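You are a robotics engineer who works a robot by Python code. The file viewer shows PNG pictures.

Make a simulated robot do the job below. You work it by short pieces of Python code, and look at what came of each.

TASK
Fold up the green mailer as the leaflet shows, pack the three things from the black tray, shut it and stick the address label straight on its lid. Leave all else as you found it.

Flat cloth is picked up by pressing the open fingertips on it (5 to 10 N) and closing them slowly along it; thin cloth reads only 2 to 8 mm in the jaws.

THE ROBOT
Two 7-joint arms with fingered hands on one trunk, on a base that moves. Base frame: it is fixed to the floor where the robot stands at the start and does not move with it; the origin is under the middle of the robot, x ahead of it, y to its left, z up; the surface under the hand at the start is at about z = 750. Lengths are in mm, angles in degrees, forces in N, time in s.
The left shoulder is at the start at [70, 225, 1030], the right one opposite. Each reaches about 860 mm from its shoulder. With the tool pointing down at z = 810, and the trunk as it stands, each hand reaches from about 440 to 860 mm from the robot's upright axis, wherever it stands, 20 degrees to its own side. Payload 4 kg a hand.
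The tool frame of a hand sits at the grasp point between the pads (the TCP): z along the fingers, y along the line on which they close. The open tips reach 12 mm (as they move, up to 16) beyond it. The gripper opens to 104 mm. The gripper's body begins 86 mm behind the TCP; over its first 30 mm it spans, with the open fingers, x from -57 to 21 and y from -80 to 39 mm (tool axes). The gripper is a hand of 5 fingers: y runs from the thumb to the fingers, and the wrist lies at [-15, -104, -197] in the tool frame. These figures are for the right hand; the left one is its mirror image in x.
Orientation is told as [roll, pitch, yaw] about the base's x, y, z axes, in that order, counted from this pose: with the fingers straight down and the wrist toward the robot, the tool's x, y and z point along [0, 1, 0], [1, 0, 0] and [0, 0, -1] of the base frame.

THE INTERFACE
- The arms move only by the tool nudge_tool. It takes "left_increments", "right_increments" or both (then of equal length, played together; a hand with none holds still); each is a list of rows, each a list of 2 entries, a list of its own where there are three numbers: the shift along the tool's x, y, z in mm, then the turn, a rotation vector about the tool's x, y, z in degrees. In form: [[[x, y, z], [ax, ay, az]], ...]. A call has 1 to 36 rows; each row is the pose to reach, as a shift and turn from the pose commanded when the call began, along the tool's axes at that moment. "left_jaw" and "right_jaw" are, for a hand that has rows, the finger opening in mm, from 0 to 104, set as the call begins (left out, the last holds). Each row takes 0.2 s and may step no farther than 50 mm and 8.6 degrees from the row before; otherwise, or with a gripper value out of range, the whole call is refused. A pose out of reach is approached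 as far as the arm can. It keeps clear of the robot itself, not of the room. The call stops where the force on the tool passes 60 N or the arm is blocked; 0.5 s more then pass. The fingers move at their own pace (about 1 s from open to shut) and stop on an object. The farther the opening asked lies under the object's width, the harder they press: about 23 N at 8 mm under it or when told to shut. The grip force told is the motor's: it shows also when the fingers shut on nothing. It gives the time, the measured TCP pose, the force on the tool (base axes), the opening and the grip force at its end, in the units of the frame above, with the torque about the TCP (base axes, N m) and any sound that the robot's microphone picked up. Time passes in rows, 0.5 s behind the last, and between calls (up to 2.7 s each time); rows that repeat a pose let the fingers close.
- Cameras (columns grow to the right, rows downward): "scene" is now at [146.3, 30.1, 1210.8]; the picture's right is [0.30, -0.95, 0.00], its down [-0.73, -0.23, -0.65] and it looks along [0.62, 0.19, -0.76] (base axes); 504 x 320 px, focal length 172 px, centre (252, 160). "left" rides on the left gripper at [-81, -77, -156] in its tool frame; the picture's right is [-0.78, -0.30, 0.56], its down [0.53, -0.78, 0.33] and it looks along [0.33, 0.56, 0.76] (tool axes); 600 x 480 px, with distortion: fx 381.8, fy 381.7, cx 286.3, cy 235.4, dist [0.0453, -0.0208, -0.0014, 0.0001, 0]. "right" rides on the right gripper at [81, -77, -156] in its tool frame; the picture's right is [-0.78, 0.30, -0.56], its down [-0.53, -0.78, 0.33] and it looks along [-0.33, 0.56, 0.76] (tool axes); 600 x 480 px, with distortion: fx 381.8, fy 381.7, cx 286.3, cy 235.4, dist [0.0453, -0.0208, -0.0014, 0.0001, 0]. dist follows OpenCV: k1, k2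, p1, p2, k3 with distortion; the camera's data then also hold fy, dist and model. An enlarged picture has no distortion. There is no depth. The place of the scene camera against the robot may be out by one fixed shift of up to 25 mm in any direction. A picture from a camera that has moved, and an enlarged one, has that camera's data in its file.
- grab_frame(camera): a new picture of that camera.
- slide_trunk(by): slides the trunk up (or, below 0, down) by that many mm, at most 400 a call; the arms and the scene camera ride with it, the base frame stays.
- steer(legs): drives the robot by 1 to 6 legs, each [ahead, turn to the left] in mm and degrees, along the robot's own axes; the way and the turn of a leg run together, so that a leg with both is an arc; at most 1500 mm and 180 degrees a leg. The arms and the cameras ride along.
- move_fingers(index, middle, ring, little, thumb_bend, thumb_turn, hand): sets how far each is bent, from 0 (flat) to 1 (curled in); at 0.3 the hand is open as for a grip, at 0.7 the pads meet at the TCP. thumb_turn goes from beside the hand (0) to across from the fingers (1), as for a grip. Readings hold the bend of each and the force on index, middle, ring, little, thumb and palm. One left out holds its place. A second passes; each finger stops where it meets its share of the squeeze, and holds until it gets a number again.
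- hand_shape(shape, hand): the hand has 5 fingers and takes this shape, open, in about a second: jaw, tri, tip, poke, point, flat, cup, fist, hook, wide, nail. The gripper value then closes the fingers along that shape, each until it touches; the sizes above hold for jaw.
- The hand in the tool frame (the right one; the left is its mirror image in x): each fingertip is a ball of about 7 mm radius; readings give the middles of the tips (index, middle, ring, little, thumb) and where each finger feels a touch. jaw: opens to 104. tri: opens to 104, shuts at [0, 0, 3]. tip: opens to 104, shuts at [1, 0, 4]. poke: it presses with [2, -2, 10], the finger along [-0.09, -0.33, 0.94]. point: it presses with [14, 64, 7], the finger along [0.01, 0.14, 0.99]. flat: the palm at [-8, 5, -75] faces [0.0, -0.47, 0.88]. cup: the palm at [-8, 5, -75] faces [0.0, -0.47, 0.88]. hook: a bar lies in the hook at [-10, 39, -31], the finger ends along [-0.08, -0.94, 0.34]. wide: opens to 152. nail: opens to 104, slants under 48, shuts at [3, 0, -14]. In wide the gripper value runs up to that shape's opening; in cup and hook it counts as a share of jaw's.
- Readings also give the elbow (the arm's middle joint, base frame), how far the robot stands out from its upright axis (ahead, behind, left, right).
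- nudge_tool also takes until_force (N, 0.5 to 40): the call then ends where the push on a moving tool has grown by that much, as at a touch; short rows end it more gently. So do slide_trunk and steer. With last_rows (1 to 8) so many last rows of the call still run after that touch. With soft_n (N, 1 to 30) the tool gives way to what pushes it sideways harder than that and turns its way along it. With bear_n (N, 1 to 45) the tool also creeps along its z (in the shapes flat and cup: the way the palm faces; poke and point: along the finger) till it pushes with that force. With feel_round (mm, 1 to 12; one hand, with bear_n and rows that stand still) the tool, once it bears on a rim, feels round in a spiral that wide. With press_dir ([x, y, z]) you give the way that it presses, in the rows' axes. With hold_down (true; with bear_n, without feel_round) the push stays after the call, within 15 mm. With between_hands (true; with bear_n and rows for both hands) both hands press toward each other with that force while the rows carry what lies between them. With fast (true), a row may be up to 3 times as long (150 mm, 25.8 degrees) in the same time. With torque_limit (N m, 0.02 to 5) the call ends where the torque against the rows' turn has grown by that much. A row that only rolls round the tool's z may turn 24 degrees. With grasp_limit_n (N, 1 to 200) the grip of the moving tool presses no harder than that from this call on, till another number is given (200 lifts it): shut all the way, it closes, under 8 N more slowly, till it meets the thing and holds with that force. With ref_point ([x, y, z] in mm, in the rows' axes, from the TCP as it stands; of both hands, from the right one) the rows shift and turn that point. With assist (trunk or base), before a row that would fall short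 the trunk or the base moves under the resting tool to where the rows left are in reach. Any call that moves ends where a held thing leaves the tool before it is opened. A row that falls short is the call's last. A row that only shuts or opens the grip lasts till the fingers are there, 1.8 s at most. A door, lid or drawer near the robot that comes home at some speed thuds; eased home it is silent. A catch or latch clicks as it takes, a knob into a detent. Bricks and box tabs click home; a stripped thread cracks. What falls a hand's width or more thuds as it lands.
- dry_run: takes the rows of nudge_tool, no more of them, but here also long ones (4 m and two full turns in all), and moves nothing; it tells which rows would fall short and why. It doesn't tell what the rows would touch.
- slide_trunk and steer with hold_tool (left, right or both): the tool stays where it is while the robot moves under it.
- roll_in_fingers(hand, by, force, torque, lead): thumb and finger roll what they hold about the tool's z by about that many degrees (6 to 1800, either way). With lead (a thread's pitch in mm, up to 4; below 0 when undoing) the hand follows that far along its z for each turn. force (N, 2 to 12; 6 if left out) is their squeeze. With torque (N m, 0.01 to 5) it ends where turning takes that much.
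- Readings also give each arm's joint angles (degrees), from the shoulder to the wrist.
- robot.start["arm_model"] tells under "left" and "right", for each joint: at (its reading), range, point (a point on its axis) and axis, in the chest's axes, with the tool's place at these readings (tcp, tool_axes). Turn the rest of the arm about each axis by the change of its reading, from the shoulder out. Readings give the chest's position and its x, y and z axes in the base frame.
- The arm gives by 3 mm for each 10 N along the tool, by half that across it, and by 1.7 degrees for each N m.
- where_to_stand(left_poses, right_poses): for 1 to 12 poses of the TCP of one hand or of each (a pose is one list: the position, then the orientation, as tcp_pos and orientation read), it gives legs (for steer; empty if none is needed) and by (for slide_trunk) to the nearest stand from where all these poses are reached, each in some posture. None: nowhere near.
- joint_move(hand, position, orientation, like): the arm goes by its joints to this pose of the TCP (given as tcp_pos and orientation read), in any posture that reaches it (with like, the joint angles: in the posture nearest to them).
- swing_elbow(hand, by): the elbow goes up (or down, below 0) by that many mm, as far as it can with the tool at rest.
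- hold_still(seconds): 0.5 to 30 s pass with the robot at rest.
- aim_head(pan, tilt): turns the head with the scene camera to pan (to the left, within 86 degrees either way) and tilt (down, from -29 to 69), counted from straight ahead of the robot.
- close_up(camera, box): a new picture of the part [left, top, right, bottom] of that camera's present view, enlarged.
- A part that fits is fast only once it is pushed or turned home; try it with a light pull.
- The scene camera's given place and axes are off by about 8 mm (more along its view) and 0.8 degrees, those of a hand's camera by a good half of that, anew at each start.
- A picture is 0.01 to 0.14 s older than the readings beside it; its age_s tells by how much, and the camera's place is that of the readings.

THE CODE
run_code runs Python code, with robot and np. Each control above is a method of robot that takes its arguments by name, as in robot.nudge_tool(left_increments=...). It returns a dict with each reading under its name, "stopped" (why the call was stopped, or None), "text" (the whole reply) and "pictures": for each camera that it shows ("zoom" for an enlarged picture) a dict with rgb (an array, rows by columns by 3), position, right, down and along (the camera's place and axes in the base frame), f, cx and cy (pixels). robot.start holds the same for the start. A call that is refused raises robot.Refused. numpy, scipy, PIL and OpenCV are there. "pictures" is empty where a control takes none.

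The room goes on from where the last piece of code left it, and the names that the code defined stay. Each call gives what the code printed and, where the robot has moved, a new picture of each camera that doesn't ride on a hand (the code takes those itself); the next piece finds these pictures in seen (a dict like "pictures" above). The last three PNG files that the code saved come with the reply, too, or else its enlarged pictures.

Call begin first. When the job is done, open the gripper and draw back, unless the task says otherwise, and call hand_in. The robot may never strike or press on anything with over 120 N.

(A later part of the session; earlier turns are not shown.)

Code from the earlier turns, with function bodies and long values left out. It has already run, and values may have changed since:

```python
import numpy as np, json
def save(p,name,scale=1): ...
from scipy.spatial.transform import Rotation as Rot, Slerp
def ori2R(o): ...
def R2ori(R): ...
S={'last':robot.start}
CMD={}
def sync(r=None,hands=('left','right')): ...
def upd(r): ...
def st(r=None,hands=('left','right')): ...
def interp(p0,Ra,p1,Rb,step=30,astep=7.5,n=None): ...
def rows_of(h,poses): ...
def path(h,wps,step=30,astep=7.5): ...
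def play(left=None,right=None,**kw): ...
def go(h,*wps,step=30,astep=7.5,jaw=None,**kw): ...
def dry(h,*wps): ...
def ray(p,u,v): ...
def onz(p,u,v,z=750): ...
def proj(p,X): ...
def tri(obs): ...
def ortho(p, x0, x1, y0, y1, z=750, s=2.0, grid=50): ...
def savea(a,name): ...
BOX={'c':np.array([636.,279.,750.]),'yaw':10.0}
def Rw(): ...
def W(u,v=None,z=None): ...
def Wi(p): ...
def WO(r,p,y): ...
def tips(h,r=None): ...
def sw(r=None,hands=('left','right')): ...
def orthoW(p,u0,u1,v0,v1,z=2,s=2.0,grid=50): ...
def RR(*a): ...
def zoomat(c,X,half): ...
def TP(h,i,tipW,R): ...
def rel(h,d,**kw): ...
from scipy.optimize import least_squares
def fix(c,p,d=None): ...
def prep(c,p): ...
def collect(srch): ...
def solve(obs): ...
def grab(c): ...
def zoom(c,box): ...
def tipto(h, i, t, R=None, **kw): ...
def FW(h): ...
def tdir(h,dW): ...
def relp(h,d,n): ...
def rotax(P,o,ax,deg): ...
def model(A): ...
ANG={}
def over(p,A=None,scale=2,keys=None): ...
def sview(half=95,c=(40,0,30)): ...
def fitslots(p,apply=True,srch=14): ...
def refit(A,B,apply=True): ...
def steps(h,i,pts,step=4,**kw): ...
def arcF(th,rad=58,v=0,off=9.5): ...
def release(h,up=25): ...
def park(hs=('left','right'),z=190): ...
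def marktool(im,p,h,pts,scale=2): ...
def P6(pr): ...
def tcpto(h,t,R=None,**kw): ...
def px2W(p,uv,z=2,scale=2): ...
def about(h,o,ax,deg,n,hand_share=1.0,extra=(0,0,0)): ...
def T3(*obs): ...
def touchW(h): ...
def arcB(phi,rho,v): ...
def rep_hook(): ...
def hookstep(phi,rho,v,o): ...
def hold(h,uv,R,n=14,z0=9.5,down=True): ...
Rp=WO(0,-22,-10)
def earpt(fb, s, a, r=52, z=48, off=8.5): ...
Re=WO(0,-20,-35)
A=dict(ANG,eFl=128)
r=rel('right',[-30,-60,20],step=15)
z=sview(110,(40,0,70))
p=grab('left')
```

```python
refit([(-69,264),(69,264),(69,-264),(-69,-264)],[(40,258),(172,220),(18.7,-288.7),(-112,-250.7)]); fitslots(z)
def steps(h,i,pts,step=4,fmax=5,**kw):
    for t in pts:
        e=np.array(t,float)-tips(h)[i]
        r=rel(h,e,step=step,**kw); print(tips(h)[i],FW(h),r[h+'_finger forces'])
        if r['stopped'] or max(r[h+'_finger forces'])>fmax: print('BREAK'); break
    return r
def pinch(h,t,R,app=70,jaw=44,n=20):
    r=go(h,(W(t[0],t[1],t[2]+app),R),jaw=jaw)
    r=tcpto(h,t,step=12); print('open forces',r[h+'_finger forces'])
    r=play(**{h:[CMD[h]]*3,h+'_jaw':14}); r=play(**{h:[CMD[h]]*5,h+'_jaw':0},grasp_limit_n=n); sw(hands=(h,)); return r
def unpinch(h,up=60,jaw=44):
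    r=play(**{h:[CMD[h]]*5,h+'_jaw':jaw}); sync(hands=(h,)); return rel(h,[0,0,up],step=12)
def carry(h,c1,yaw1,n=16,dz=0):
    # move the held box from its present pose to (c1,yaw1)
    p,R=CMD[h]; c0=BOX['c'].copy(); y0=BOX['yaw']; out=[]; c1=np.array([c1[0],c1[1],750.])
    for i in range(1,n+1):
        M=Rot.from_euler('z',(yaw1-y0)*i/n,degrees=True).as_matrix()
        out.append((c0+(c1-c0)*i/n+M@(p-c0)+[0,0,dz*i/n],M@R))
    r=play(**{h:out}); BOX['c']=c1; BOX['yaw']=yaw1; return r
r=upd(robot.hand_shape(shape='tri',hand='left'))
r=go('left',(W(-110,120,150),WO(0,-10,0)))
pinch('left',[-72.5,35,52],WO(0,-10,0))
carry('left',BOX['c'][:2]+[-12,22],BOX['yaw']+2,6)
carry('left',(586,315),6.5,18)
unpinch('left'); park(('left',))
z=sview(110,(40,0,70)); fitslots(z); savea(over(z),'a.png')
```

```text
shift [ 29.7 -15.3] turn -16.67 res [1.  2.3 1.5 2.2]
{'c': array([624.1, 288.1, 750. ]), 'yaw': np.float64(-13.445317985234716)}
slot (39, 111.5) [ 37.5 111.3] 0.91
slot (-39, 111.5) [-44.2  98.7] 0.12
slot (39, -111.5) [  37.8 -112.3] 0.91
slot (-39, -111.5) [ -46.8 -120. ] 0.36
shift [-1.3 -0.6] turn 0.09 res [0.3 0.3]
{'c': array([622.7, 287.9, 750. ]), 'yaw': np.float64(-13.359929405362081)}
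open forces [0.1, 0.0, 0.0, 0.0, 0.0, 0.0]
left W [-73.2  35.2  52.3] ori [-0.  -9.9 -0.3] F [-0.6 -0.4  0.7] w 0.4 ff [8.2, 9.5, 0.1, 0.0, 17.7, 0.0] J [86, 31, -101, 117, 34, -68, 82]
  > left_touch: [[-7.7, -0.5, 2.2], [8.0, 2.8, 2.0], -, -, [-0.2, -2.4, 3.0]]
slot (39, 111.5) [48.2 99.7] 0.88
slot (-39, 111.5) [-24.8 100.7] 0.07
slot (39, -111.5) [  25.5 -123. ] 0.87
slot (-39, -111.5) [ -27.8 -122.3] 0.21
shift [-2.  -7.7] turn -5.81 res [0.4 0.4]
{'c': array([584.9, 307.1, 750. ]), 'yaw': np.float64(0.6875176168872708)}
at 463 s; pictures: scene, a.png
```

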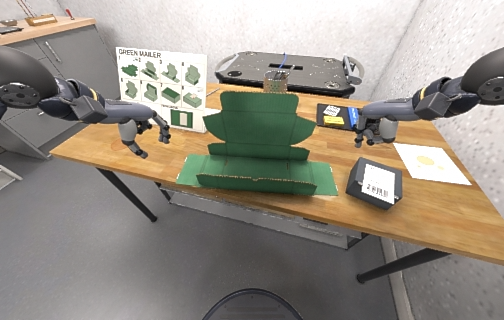

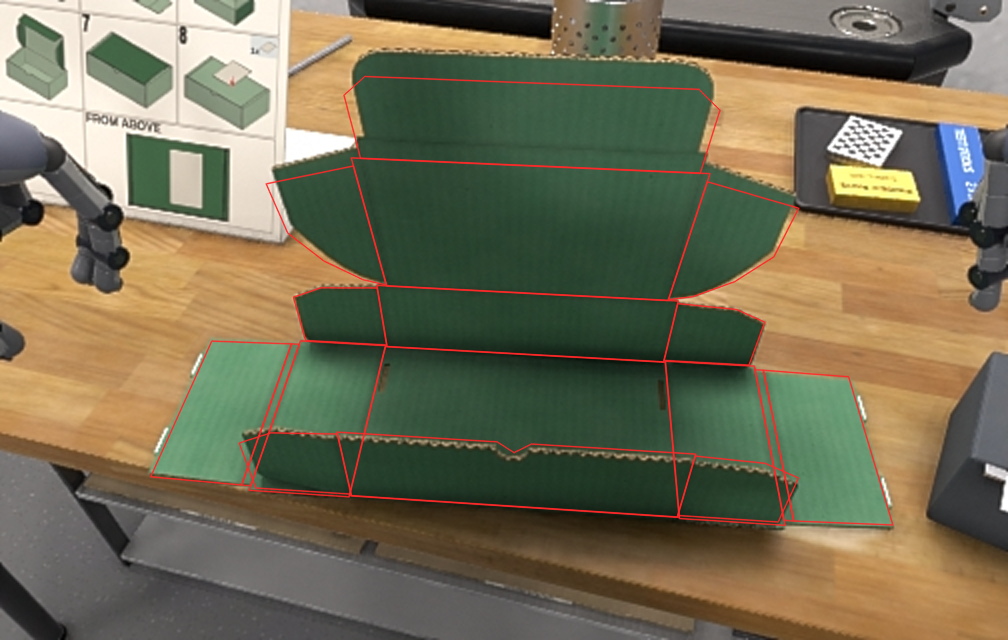

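```python
def fitang(obs,names,apply=True):
    def res(x):
        A=dict(ANG); A.update(zip(names,x)); M=model(A)
        return np.concatenate([(proj(p,W(M[k][i]))[0]+.5)*s-.5-np.array(uv) for p,s,k,i,uv in obs])
    s=least_squares(res,[ANG.get(n,0) for n in names]); print(dict(zip(names,np.round(s.x,1))),'res',np.round(s.fun))
    if apply: ANG.update(zip(names,map(float,s.x)))
fitang([(z,2,'wl',4,(273,167)),(z,2,'wr',4,(795,195)),(z,2,'eBl',2,(294,295)),(z,2,'eBr',2,(764,322)),(z,2,'F',2,(499,447)),(z,2,'eFl',2,(243,433))],['lid','B','F','eFl'])
r=upd(robot.hand_shape(shape='point',hand='left')); print(r['left_fingertips'])
r=go('right',TP('right',0,[-30,-120,130],RR(('y',-20),('z',85),('y',-8))),TP('right',0,[-15,-35,95],None or RR(('y',-20),('z',85),('y',-8))))
RH2=RR(('y',-20),('z',85),('y',-8))
hold('right',(0,-20),RH2,n=15)
Re=WO(0,-5,-55)
dry('left',TP('left',0,[20,230,120],Re),TP('left',0,[95,215,60],Re),TP('left',0,[95,178,20],Re))
```

```text
{'lid': np.float64(9.8), 'B': np.float64(90.7), 'F': np.float64(88.6), 'eFl': np.float64(9.1)} res [-3.  2.  1. -3. -1.  1.  0. -1. 32.  2.  0.  0.]
[[-14.9, 65.6, -0.6], [9.9, -7.8, -51.8], [25.1, -9.7, -60.7], [36.8, -9.9, -61.2], [-24.7, 38.1, -25.1]]
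STOP: stopped in row 5 (right hand): the force on the tool changed by as much as was asked; the commanded pose now lies on the row's line, as far along as the tool got
hold tip [  0.4 -21.2   9.7] F [-1.6 -3.6 16. ]
every row is in reach
left fingertips at the last pose, as now bent (base frame): [[677.0, 488.0, 772.0], [653.0, 562.0, 824.0], [663.0, 574.0, 829.0], [672.0, 581.0, 833.0], [654.0, 513.0, 795.0]]
at 472 s; pictures: scene
```

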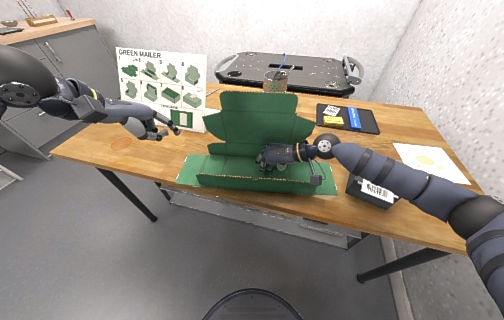

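```python
def sweep(h,seq,fmax=4,step=6,i=0):
    # seq of (tip target, R)
    for t,R in seq:
        off=np.clip(CMD[h][0]-np.array(S['last'][h+'_tcp_pos']),-3,3)*0.7
        tg=TP(h,i,t,R); r=go(h,(tg[0]+off,R),step=step)
        print(tips(h)[i],FW(h),r[h+'_finger forces'])
        if r['stopped'] or max(r[h+'_finger forces'])>fmax: print('BREAK'); return False
    return True
Re=WO(0,-5,-72)
r=go('left',TP('left',0,[20,240,120],Re),TP('left',0,[95,215,60],Re),TP('left',0,[95,200,24],Re)); r=tipto('left',0,[93,173,20],step=8); print(r['left_finger forces'])
ok=sweep('left',[(earpt(1,1,a,r=57,z=20),WO(0,-5,y)) for a,y in ((3,-72),(12,-72),(22,-72),(34,-70),(48,-66),(62,-60))])
z=sview(90,(30,60,50)); savea(over(z,dict(ANG,eBl=62)),'a.png'); p=grab('left'); savea(over(p,dict(ANG,eBl=62),scale=1.5),'b.png')
```

```text
[0.0, 0.0, 0.0, 0.0, 0.0, 0.1]
[ 79.7 173.9  22.4] [ 0.5 -0.  -0.2] [0.3, 0.0, 0.0, 0.0, 0.0, 0.0]
[ 70.5 175.9  20.7] [ 1.  -0.2 -0.2] [0.7, 0.0, 0.0, 0.0, 0.0, 0.0]
[ 58.3 170.3  19.3] [ 1.1  0.9 -0.5] [1.0, 0.0, 0.0, 0.1, 0.1, 0.1]
[ 52.3 164.8  20.8] [0.  0.6 0.7] [1.0, 0.1, 0.0, 0.0, 0.0, 0.0]
[ 35.6 161.8  21.2] [1.2 1.1 0.9] [1.4, 0.0, 0.1, 0.0, 0.1, 0.0]
[ 27.8 149.1  21. ] [0.4 1.8 0.1] [0.9, 0.0, 0.0, 0.0, 0.0, 0.1]
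at 484 s; pictures: scene, a.png, b.png
```

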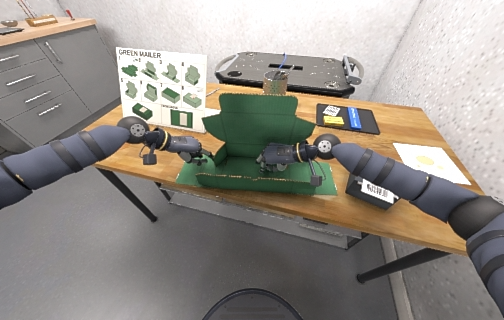

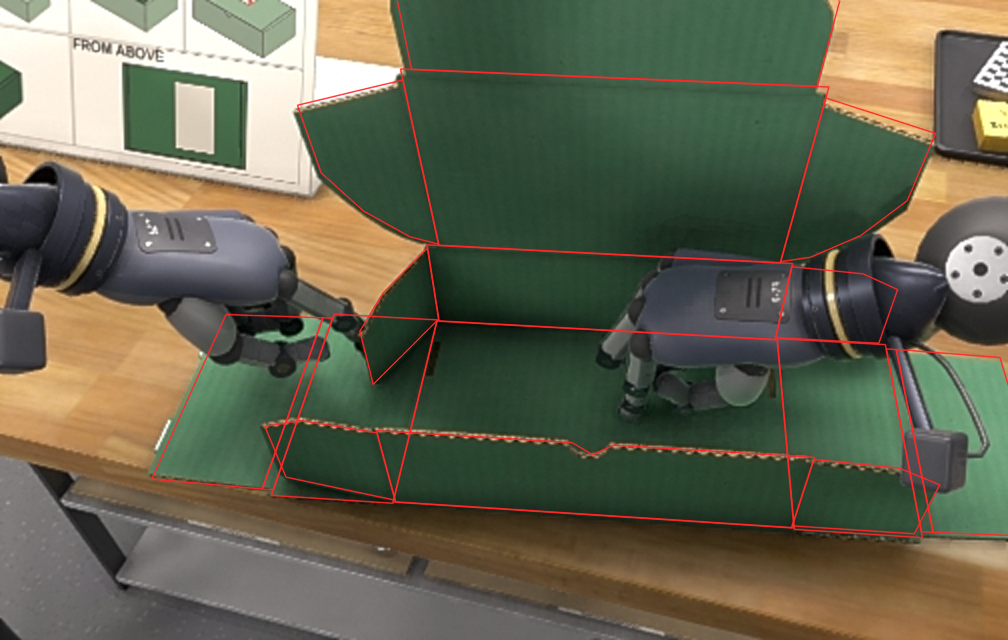

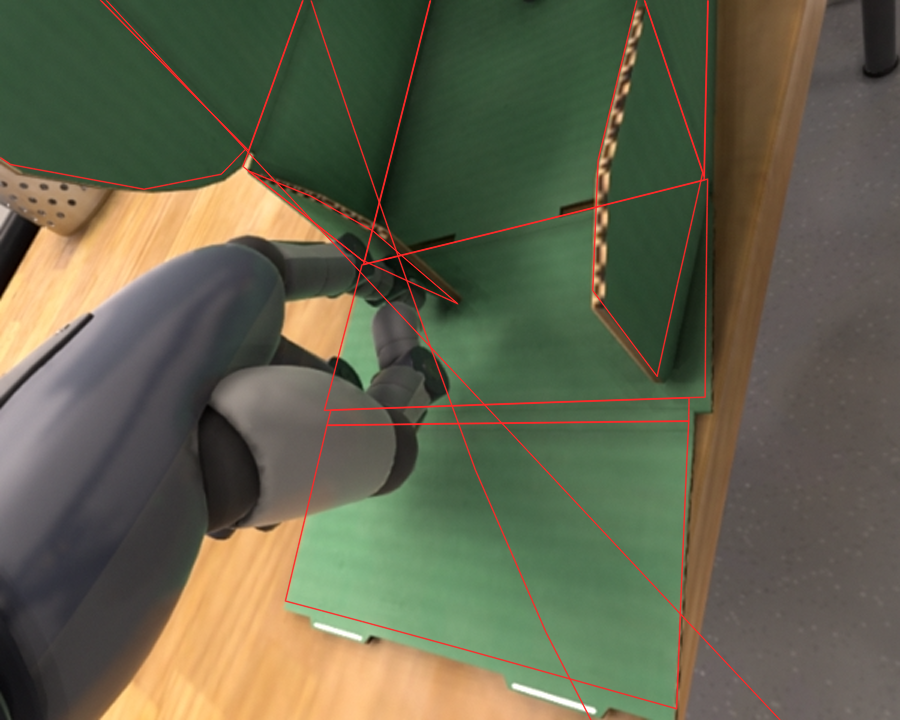

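```python
ok=sweep('left',[(earpt(1,1,a,r=57,z=20),WO(0,-5,y)) for a,y in ((76,-58),(90,-56),(103,-55),(116,-55),(127,-55))])
r=upd(robot.hold_still(seconds=4)); print(r['left_finger forces'])
pa=grab('left'); savea(over(pa,dict(ANG,eBl=127),scale=1.5,keys=['eBl','eFl','base']),'a.png')
ok=sweep('left',[(earpt(1,1,a,r=57,z=20),WO(0,-5,y)) for a,y in ((112,-55),(98,-55),(85,-58),(70,-62))])
p=grab('left'); savea(over(p,dict(ANG,eBl=92),scale=1.5,keys=['eBl','eFl','base']),'b.png')
z=sview(90,(30,60,50)); savea(over(z,dict(ANG,eBl=92)),'c.png')
```

```text
[ 21.3 136.4  19.1] [ 1.2  1.3 -0.7] [0.8, 0.0, 0.0, 0.0, 0.0, 0.0]
[ 15.8 124.5  21.1] [0.  1.8 0.1] [0.6, 0.0, 0.1, 0.0, 0.1, 0.0]
[ 17.  112.1  18.4] [ 0.   0.5 -0.5] [0.6, 0.1, 0.1, 0.0, 0.0, 0.0]
[18.6 97.5 22.1] [-0.4  0.1  0.7] [0.7, 0.0, 0.0, 0.0, 0.1, 0.0]
[22.7 90.4 21.1] [-1.   1.1 -0.3] [1.0, 0.0, 0.1, 0.0, 0.1, 0.0]
[0.7, 0.1, 0.0, 0.1, 0.1, 0.1]
[ 20.3 101.8  19.8] [0.  0.  0.7] [0.3, 0.0, 0.0, 0.1, 0.0, 0.0]
[ 16.2 116.   20.8] [0.3 0.7 0.2] [0.2, 0.0, 0.1, 0.0, 0.1, 0.0]
[ 17.8 128.5  19.9] [0.3 0.1 0. ] [0.1, 0.0, 0.0, 0.0, 0.0, 0.1]
[ 22.7 141.4  20.7] [-0.4  0.   0. ] [0.0, 0.0, 0.0, 0.0, 0.0, 0.1]
at 497 s; pictures: scene, a.png, b.png, c.png
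```

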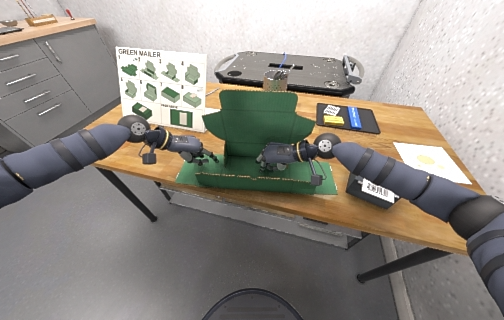

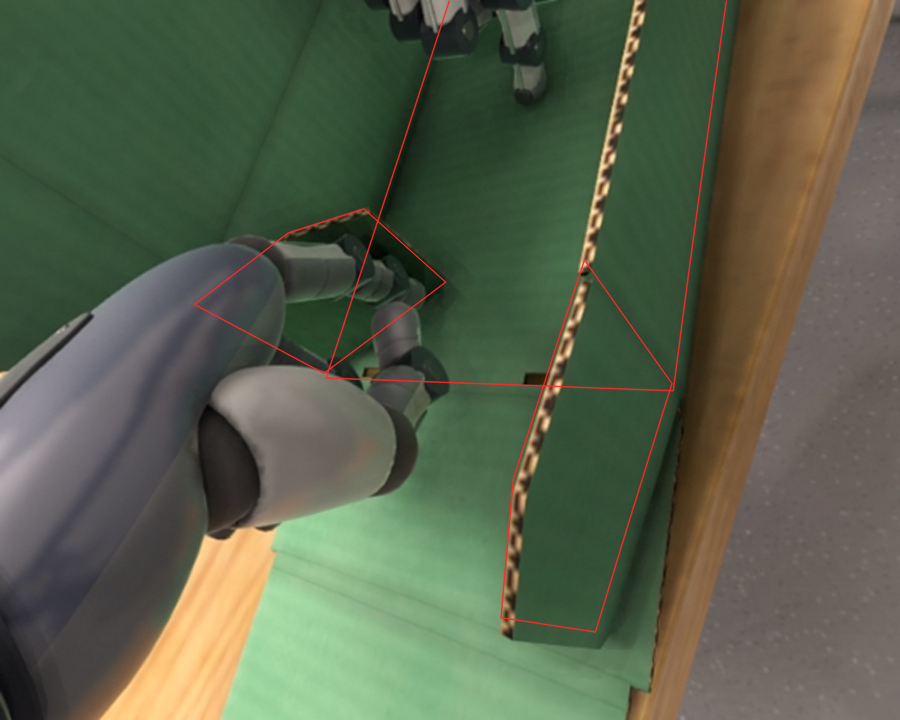

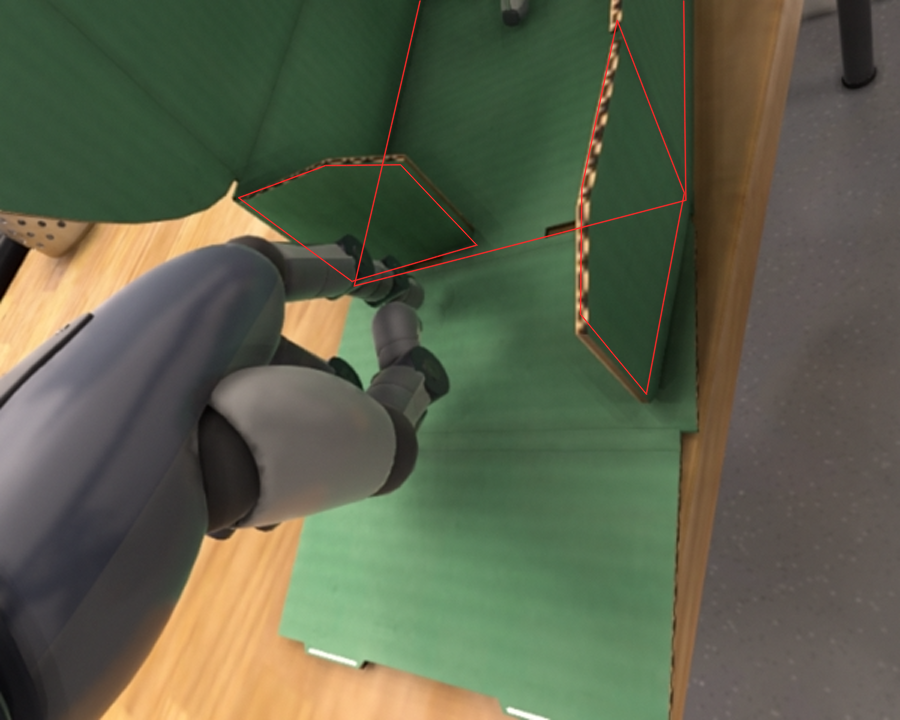

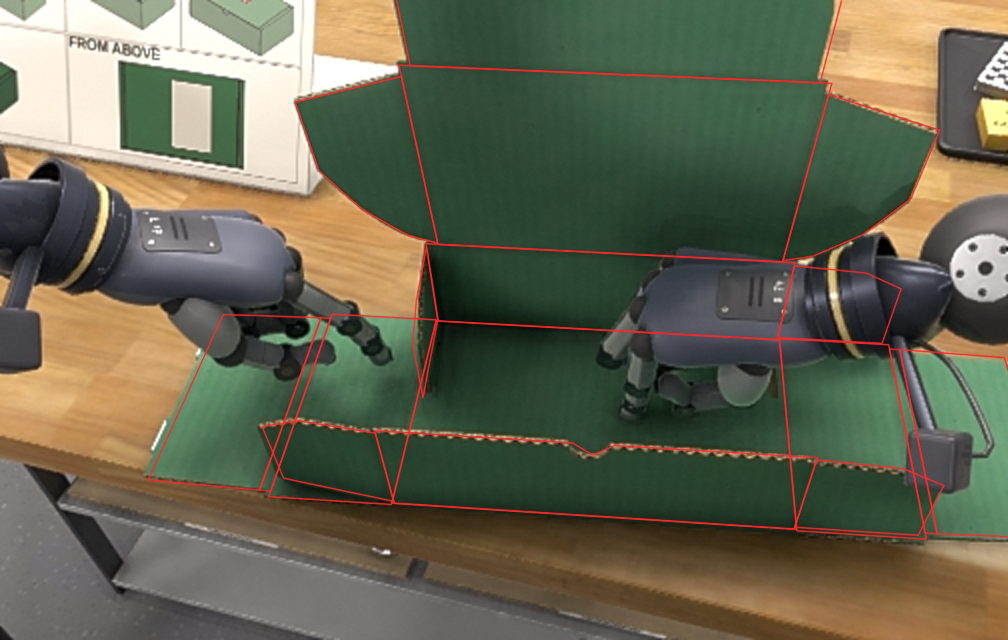

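```python
ANG['eBl']=94
Re=WO(0,-5,-72)
r=go('left',TP('left',0,[10,215,35],Re),TP('left',0,[-92,215,35],Re),step=20); r=tipto('left',0,[-88,175,20],step=10); print(r['left_finger forces'])
ok=sweep('left',[(earpt(-1,1,a,r=57,z=20),Re) for a in (10,20,32,46,60,75,90,104,117,127)])
if ok:
    r=upd(robot.hold_still(seconds=4)); print(r['left_finger forces'])
    ok=sweep('left',[(earpt(-1,1,a,r=57,z=20),Re) for a in (110,92,70)])
ANG['eFl']=94
p=grab('left'); savea(over(p,scale=1.5,keys=['eBl','eFl','base']),'b.png')
z=sview(90,(30,60,50)); savea(over(z),'c.png')
```

```text
[0.1, 0.1, 0.0, 0.1, 0.0, 0.1]
[-72.1 172.8  21.2] [-0.8  1.4  0.3] [0.3, 0.0, 0.0, 0.1, 0.0, 0.0]
[-61.7 171.9  21.3] [-1.3 -0.3 -0.3] [0.8, 0.1, 0.0, 0.0, 0.0, 0.1]
[-48.9 169.9  20.4] [-2.   0.1 -0.5] [1.2, 0.0, 0.0, 0.0, 0.0, 0.0]
[-38.8 160.4  21.5] [-0.6  0.9 -0.1] [1.0, 0.1, 0.0, 0.0, 0.0, 0.1]
[-27.8 149.9  20.9] [-0.8 -0.2 -0.2] [0.8, 0.1, 0.1, 0.0, 0.1, 0.0]
[-22.6 138.7  21.1] [-0.3 -0.4 -0.4] [0.7, 0.1, 0.0, 0.0, 0.1, 0.1]
[-16.7 123.   20.2] [-0.1  0.7  0. ] [0.6, 0.0, 0.0, 0.0, 0.0, 0.0]
[-14.3 110.3  21.1] [ 0.3  1.  -0.3] [0.5, 0.1, 0.0, 0.0, 0.0, 0.1]
[-16.8  98.1  20.2] [0.3 0.8 0. ] [0.7, 0.0, 0.0, 0.0, 0.1, 0.0]
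[-24.3  87.   20.5] [1.  0.3 1. ] [0.9, 0.1, 0.0, 0.1, 0.1, 0.0]
[0.5, 0.1, 0.0, 0.1, 0.0, 0.0]
[-19.  102.3  18.7] [ 0.8 -0.5 -1.1] [0.1, 0.0, 0.1, 0.1, 0.0, 0.1]
[-15.4 122.2  20.4] [-0.3 -0.2 -1.3] [0.0, 0.0, 0.0, 0.1, 0.0, 0.0]
[-23.6 142.8  23.3] [-0.2  0.3 -0.4] [0.1, 0.0, 0.1, 0.0, 0.0, 0.0]
at 519 s; pictures: scene, b.png, c.png
```

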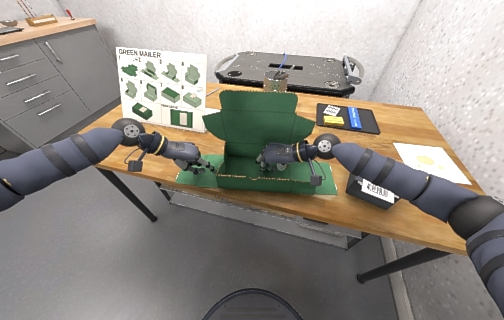

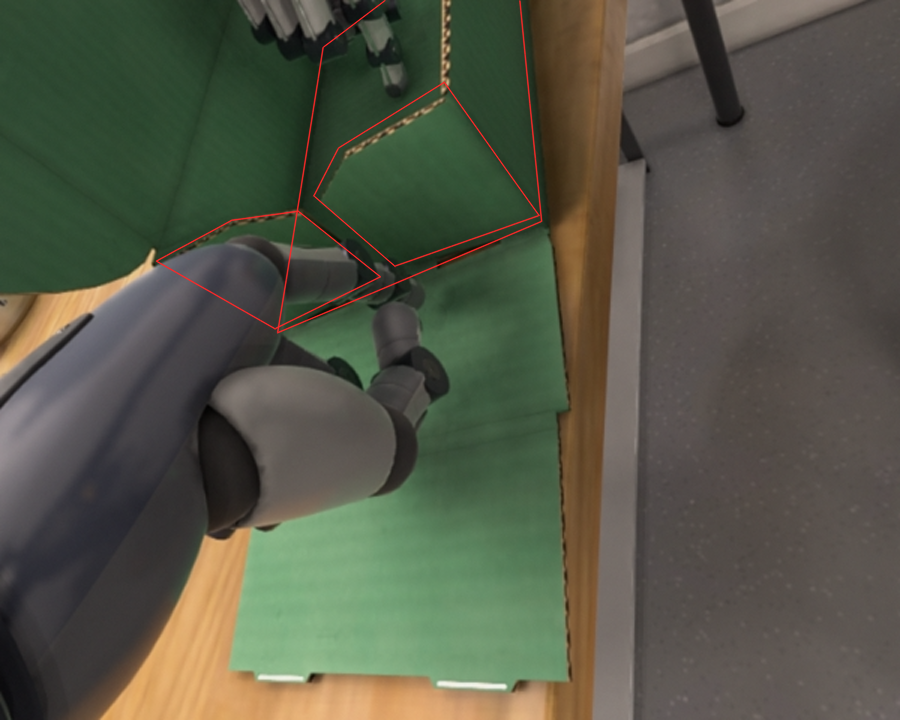

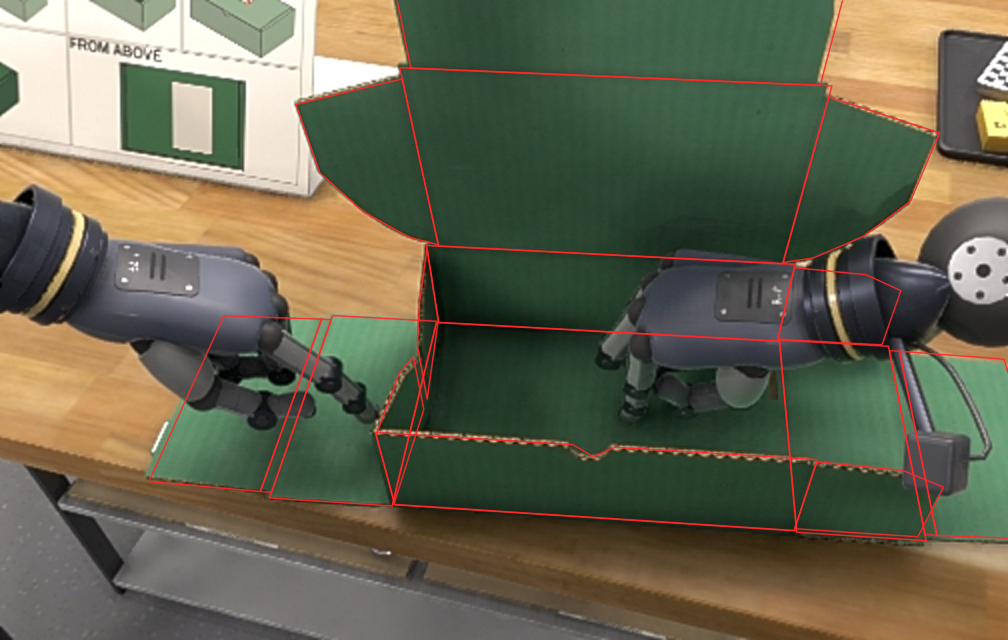

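```python
r=go('left',TP('left',0,[-25,175,40],Re),TP('left',0,[-35,200,130],Re),step=20)
r=upd(robot.hand_shape(shape='poke',hand='left'))
release('right',30); r=rel('right',[-15,0,55],step=12); r=go('right',TP('right',0,[-25,-200,150],WO(0,-5,72)))
r=upd(robot.hand_shape(shape='point',hand='right'))
z=sview(110,(40,0,70)); fitslots(z); savea(over(z),'a.png')
p=grab('right'); savea(over(p,scale=1.5,keys=['eBr','eFr','Sr','Ir']),'b.png'); pd1=p
LH2=RR(('y',-14),('z',-85),('y',-8))
r=go('left',TP('left',0,[-25,100,130],LH2),TP('left',0,[-12,5,100],LH2))
hold('left',(0,0),LH2,n=15); print(S['last']['left_finger forces'])
```

```text
NOTE right off by 10.9
slot (39, 111.5) [ 50.8 125.7] 0.48
slot (-39, 111.5) [-25.5 102.3] 0.17
slot (39, -111.5) [  42.8 -108.7] 0.93
slot (-39, -111.5) [ -46.8 -120.7] 0.15
no fit
STOP: stopped in row 5 (left hand): the force on the tool changed by as much as was asked; the commanded pose now lies on the row's line, as far along as the tool got
hold tip [-2.1 -0.8 10.3] F [-1.5  3.4 14.4]
[14.3, 0.0, 0.0, 0.1, 0.0, 0.0]
at 538 s; pictures: scene, a.png, b.png
```

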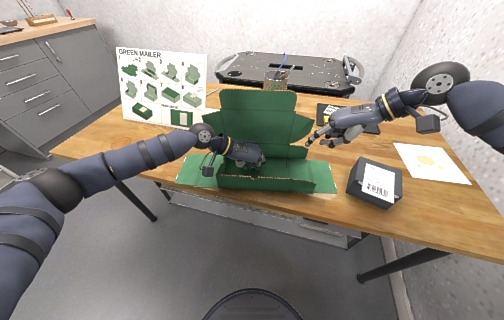

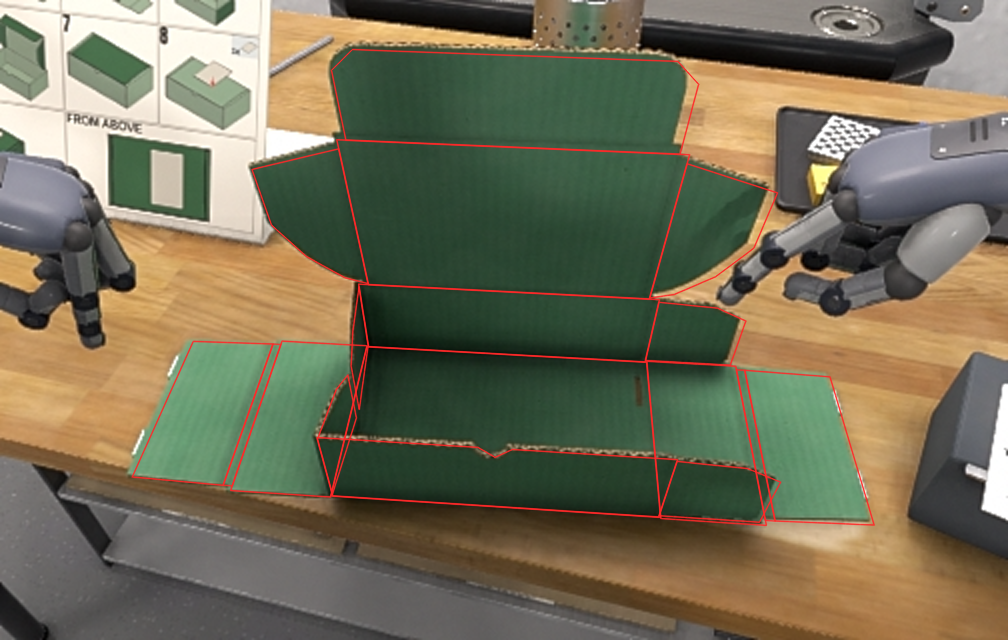

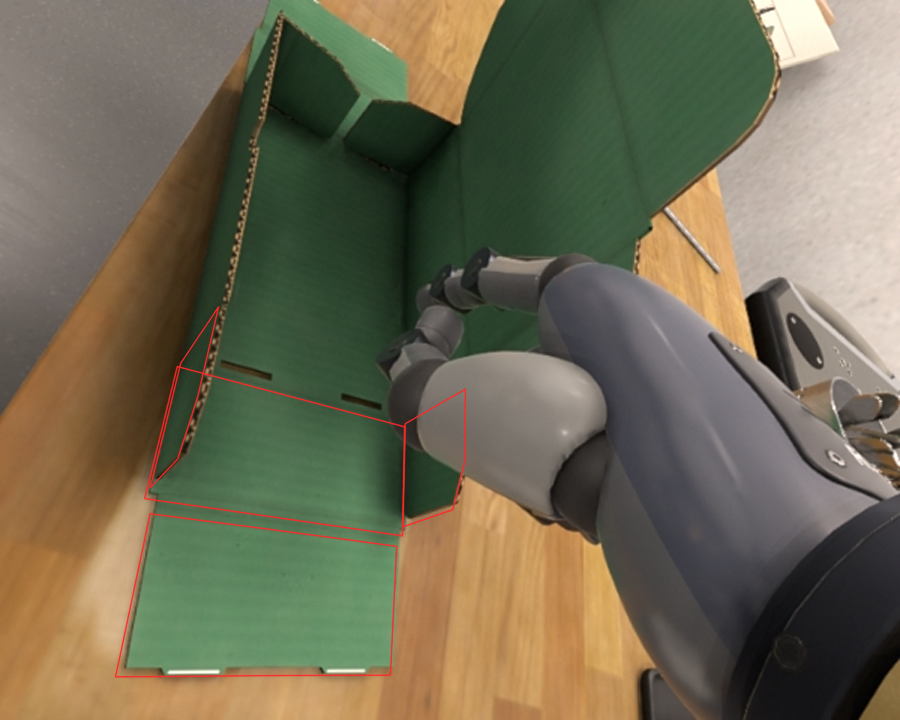

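```python
def fitpose(obs,names=(),apply=True):
    c0=BOX['c'].copy(); y0=BOX['yaw']
    def res(x):
        BOX['c']=c0+[x[0],x[1],0]; BOX['yaw']=y0+x[2]
        A=dict(ANG); A.update(zip(names,x[3:])); M=model(A)
        return np.concatenate([(proj(p,W(M[k][i] if isinstance(k,str) else k))[0]+.5)*s-.5-np.array(uv) for p,s,k,i,uv in obs])
    s=least_squares(res,[0,0,0]+[ANG.get(n,0) for n in names]); res(s.x)
    print('d',np.round(s.x[:3],1),dict(zip(names,np.round(s.x[3:],1).tolist())),'res',np.round(s.fun),BOX)
    if apply: ANG.update(zip(names,map(float,s.x[3:])))
    else: BOX['c']=c0; BOX['yaw']=y0
fitpose([(z,2,'Il',1,(128,475)),(z,2,'Il',2,(188,342)),(z,2,'Ir',1,(869,519)),(z,2,'Ir',2,(828,372)),(pd1,1.5,'Ir',1,(127,667)),(pd1,1.5,'Ir',2,(392,668))])
Re=WO(0,-5,72)
r=go('right',TP('right',0,[20,-235,120],Re),TP('right',0,[95,-215,60],Re),TP('right',0,[95,-200,24],Re)); r=tipto('right',0,[93,-173,20],step=8); print(r['right_finger forces'])
ok=sweep('right',[(earpt(1,-1,a,r=57,z=20),WO(0,-5,y)) for a,y in ((3,72),(12,72),(22,72),(34,70),(48,66),(62,60),(76,58),(90,56),(103,55),(116,55),(126,55))])
if ok:
    r=upd(robot.hold_still(seconds=4)); print(r['right_finger forces'])
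    ok=sweep('right',[(earpt(1,-1,a,r=57,z=20),WO(0,-5,y)) for a,y in ((110,55),(92,55),(70,60))])
ANG['eBr']=93
p=grab('right'); savea(over(p,scale=1.5,keys=['eBr','eFr','base']),'b.png')
z=sview(100,(30,-80,50)); savea(over(z),'c.png')
```

```text
d [1.9 3.2 0.3] {} res [ 0.  1.  1. -2. -1.  1. -4.  1. -2.  2.  3. -1.] {'c': array([586.8, 310.3, 750. ]), 'yaw': np.float64(0.9712796197722109)}
[0.0, 0.1, 0.1, 0.0, 0.1, 0.1]
[  79.2 -174.4   22.2] [-0.2 -0.5  0.7] [0.4, 0.0, 0.1, 0.0, 0.1, 0.0]
[  70.7 -173.2   19.7] [ 0.9 -0.5 -0.7] [0.6, 0.0, 0.0, 0.0, 0.1, 0.0]
[  60.5 -171.1   20.5] [1.  0.3 0.3] [0.8, 0.1, 0.1, 0.0, 0.0, 0.1]
[  48.3 -168.5   20.1] [ 0.6 -0.1  0.1] [1.1, 0.1, 0.0, 0.0, 0.0, 0.0]
[  36.7 -157.4   20.7] [ 1.  -0.9 -0.1] [1.2, 0.0, 0.0, 0.0, 0.0, 0.0]
[  26.2 -152.    20.9] [ 1.  -0.7 -0.9] [0.9, 0.0, 0.0, 0.0, 0.1, 0.0]
[  20.2 -136.6   18.4] [-1.  -1.3 -0.4] [0.8, 0.0, 0.0, 0.0, 0.0, 0.0]
[  18.3 -123.3   22.1] [-0.8 -1.3  0.1] [0.8, 0.1, 0.0, 0.1, 0.0, 0.0]
[  14.1 -110.    20.9] [-0.3  0.   0.2] [0.6, 0.0, 0.1, 0.1, 0.1, 0.0]
[  17.5 -100.3   20.1] [ 0.1 -0.2  1.3] [0.9, 0.1, 0.0, 0.1, 0.0, 0.0]
[ 25.9 -86.   22.8] [-1.2 -1.5 -0.4] [1.2, 0.0, 0.0, 0.0, 0.1, 0.0]
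[0.7, 0.1, 0.0, 0.1, 0.0, 0.0]
[  16.4 -104.6   19.9] [-0.1  0.2 -0.1] [0.1, 0.0, 0.0, 0.0, 0.0, 0.0]
[  16.6 -122.6   23.1] [-0.9 -0.1  0.2] [0.0, 0.0, 0.0, 0.0, 0.0, 0.0]
[  21.3 -142.6   21.3] [-0.1 -0.7 -0.5] [0.0, 0.1, 0.1, 0.0, 0.0, 0.0]
at 563 s; pictures: scene, b.png, c.png
```

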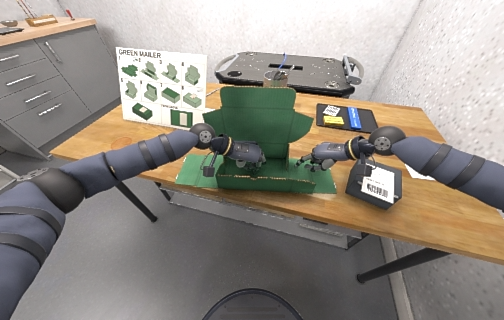

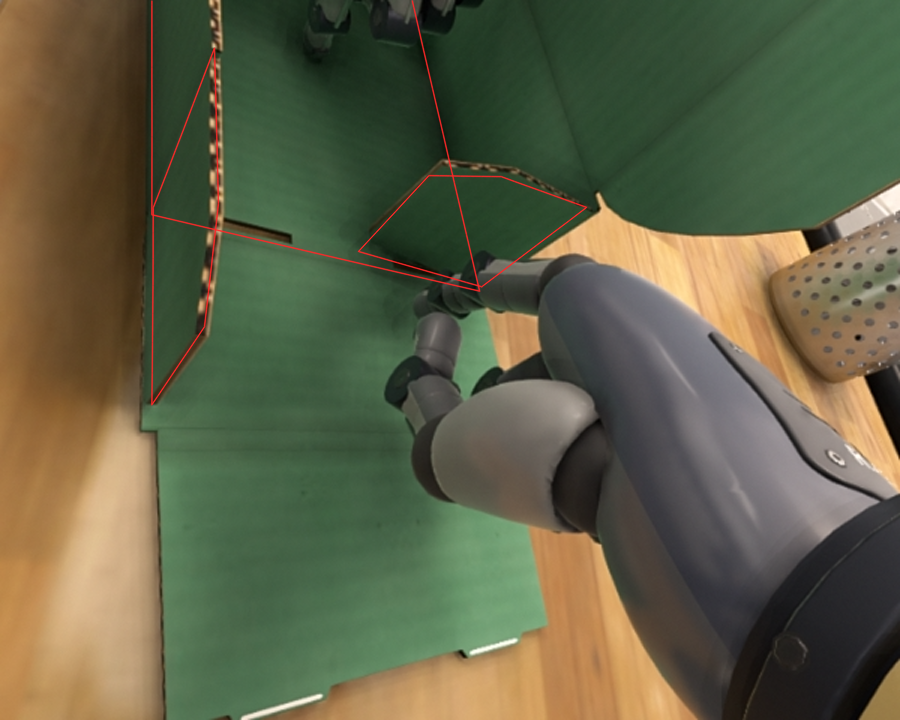

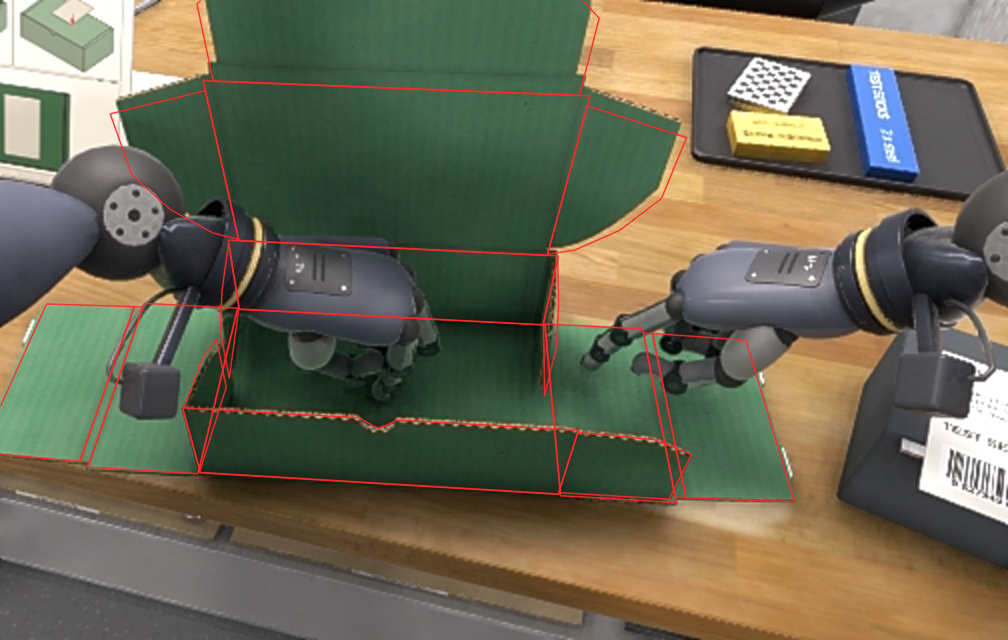

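```python
ANG.update(B=87,lid=8,eBr=95)
r=go('right',TP('right',0,[15,-165,105],WO(0,-5,55)),TP('right',0,[-95,-170,105],WO(0,-5,25)),step=20)
r=tipto('right',0,[-95,-170,20],step=12); print(r['right_finger forces'],tips('right'))
ok=sweep('right',[(earpt(-1,-1,a,r=57,z=20),WO(0,-5,y)) for a,y in ((3,25),(12,27),(22,32),(34,40),(48,50),(62,60),(76,68),(90,72),(103,72),(116,72),(127,72))])
if ok:
    r=upd(robot.hold_still(seconds=4)); print(r['right_finger forces'])
    ok=sweep('right',[(earpt(-1,-1,a,r=57,z=20),WO(0,-5,y)) for a,y in ((110,72),(92,70),(76,62))])
ANG['eFr']=93
r=go('right',TP('right',0,[-20,-150,110],WO(0,-5,55)),TP('right',0,[-30,-200,150],WO(0,-5,55)),step=20)
release('left',30); r=rel('left',[-15,0,70],step=12); r=go('left',TP('left',0,[-30,170,160],WO(0,-5,-60)))
p=grab('right'); savea(over(p,scale=1.5),'b.png')
pl=grab('left'); savea(over(pl,scale=1.5),'a.png')
z=sview(100,(30,0,70)); savea(over(z),'c.png')
```

```text
NOTE right off by 19.9
NOTE right off by 32.3
NOTE right off by 28.1
[38.6, 0.0, 0.1, 0.1, 0.0, 0.1] [[ -83.7 -168.1   61.6]
 [-178.  -243.3   41.6]
 [-173.5 -258.3   43.8]
 [-169.1 -268.8   48.2]
 [-152.3 -198.3   19.4]]
NOTE right off by 36.0
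[-103.5 -163.9    3.2] [-11.8   2.3  46.2] [46.2, 0.0, 0.0, 0.0, 0.0, 0.0]
BREAK
NOTE right off by 27.5
NOTE left off by 11.0
at 579 s; pictures: scene, b.png, a.png, c.png
```

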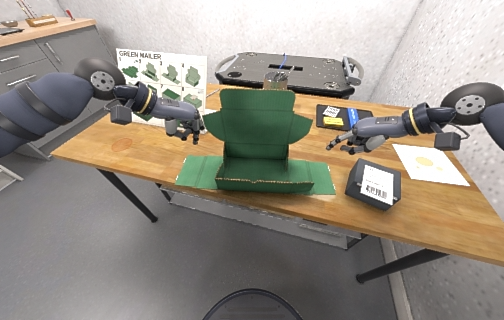

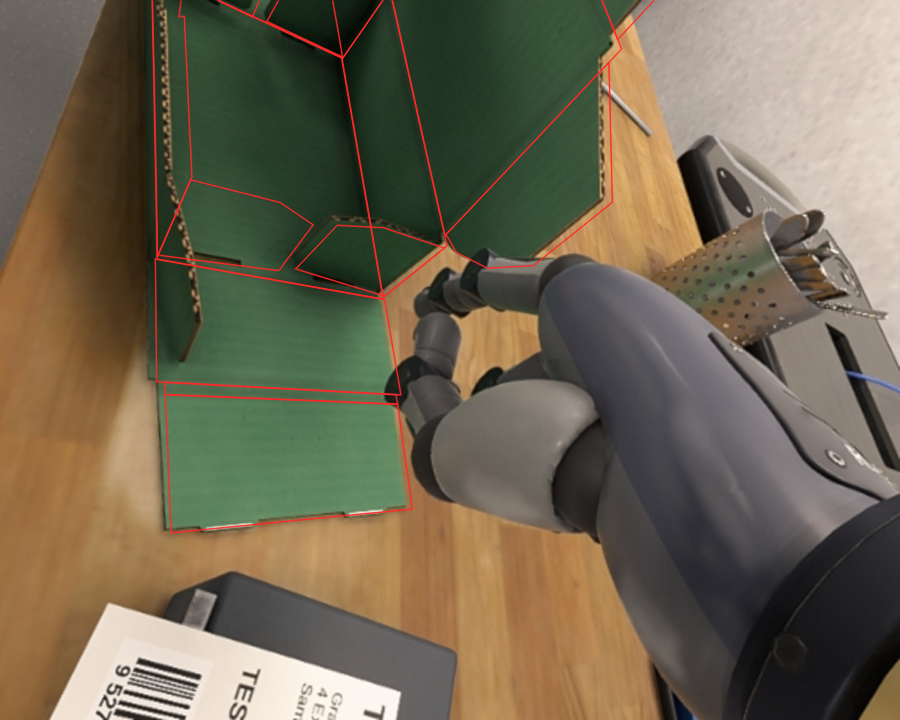

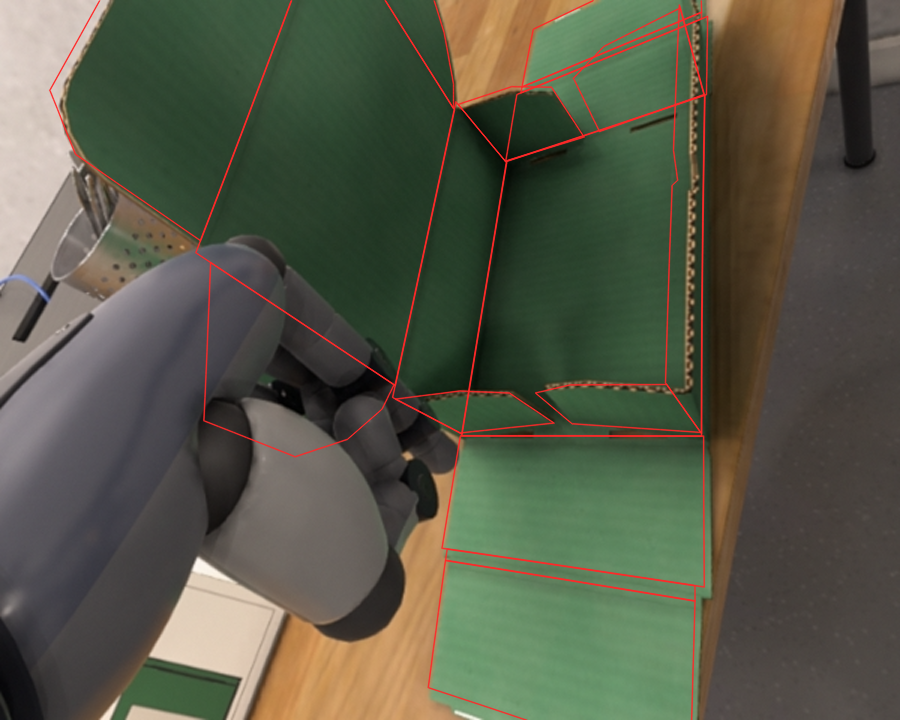

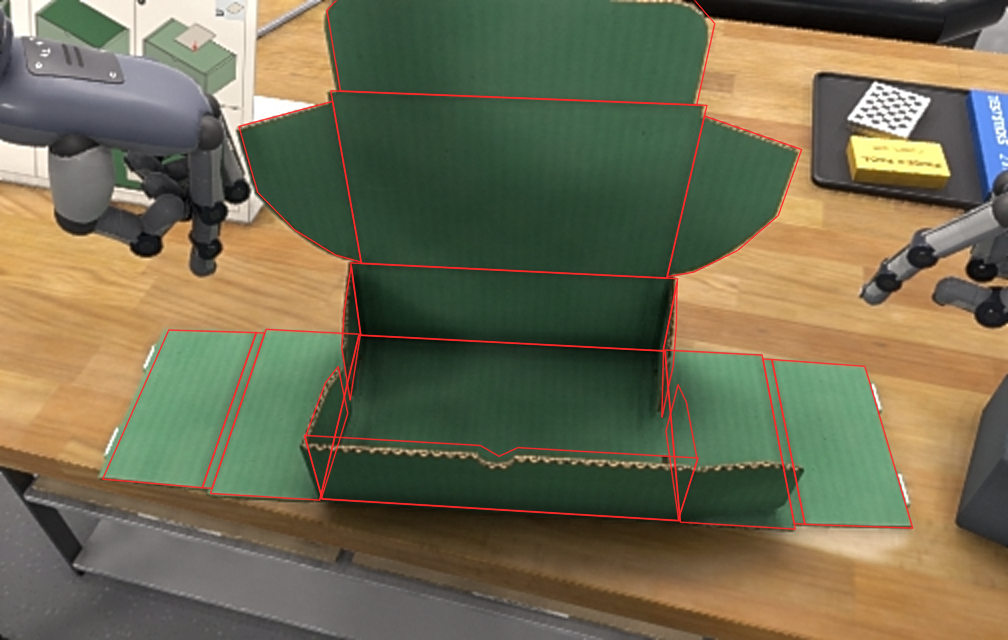

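```python
fitpose([(z,2,'Il',1,(100,477)),(z,2,'Il',2,(168,330)),(z,2,'Ir',1,(909,526)),(z,2,'Ir',2,(864,366)),(z,2,'F',1,(694,466)),(z,2,'F',6,(320,499)),(z,2,'F',5,(301,446)),(z,2,'eFr',2,(803,467))],['F','eFr'])
sync()
r=upd(robot.hand_shape(shape='poke',hand='right'))
r=go('left',TP('left',0,[-25,100,130],LH2),TP('left',0,[-12,5,100],LH2))
hold('left',(0,0),LH2,n=15)
Re=WO(0,-10,35)
dry('right',TP('right',0,[-85,-185,120],Re),TP('right',0,[-85,-185,45],Re))
r=go('right',TP('right',0,[-85,-185,120],Re)); print(tips('right')[0]); sw(hands=('right',))
p=grab('right'); savea(over(p,scale=1.5),'b.png')
```

```text
d [0.4 1.3 0. ] {'F': 83.0, 'eFr': 11.8} res [ 0.  1. -1. -1.  1.  1. -1. -1.  2.  1. -0. -1. -1. -2. -0.  0.] {'c': array([587.2, 311.7, 750. ]), 'yaw': np.float64(0.9837932860433941)}
STOP: stopped in row 6 (left hand): the force on the tool changed by as much as was asked; the commanded pose now lies on the row's line, as far along as the tool got
hold tip [1.6 3.5 9. ] F [-2.4  1.7 14.2]
every row is in reach
right fingertips at the last pose, as now bent (base frame): [[504.0, 125.0, 796.0], [500.0, 109.0, 845.0], [506.0, 93.0, 852.0], [512.0, 81.0, 859.0], [493.0, 122.0, 839.0]]
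[ -87.4 -184.6  121.8]
right W [ -86.6 -186.6  124.8] ori [ -0.2 -10.1  35.2] F [-0.9 -0.3  0.4] w 0.0 ff [0.1, 0.0, 0.0, 0.1, 0.1, 0.0] J [72, 75, -73, 137, 59, -54, 39]
  > left_touch: [[-4.4, 4.1, 10.3], -, -, -, -]
at 589 s; pictures: scene, b.png
```

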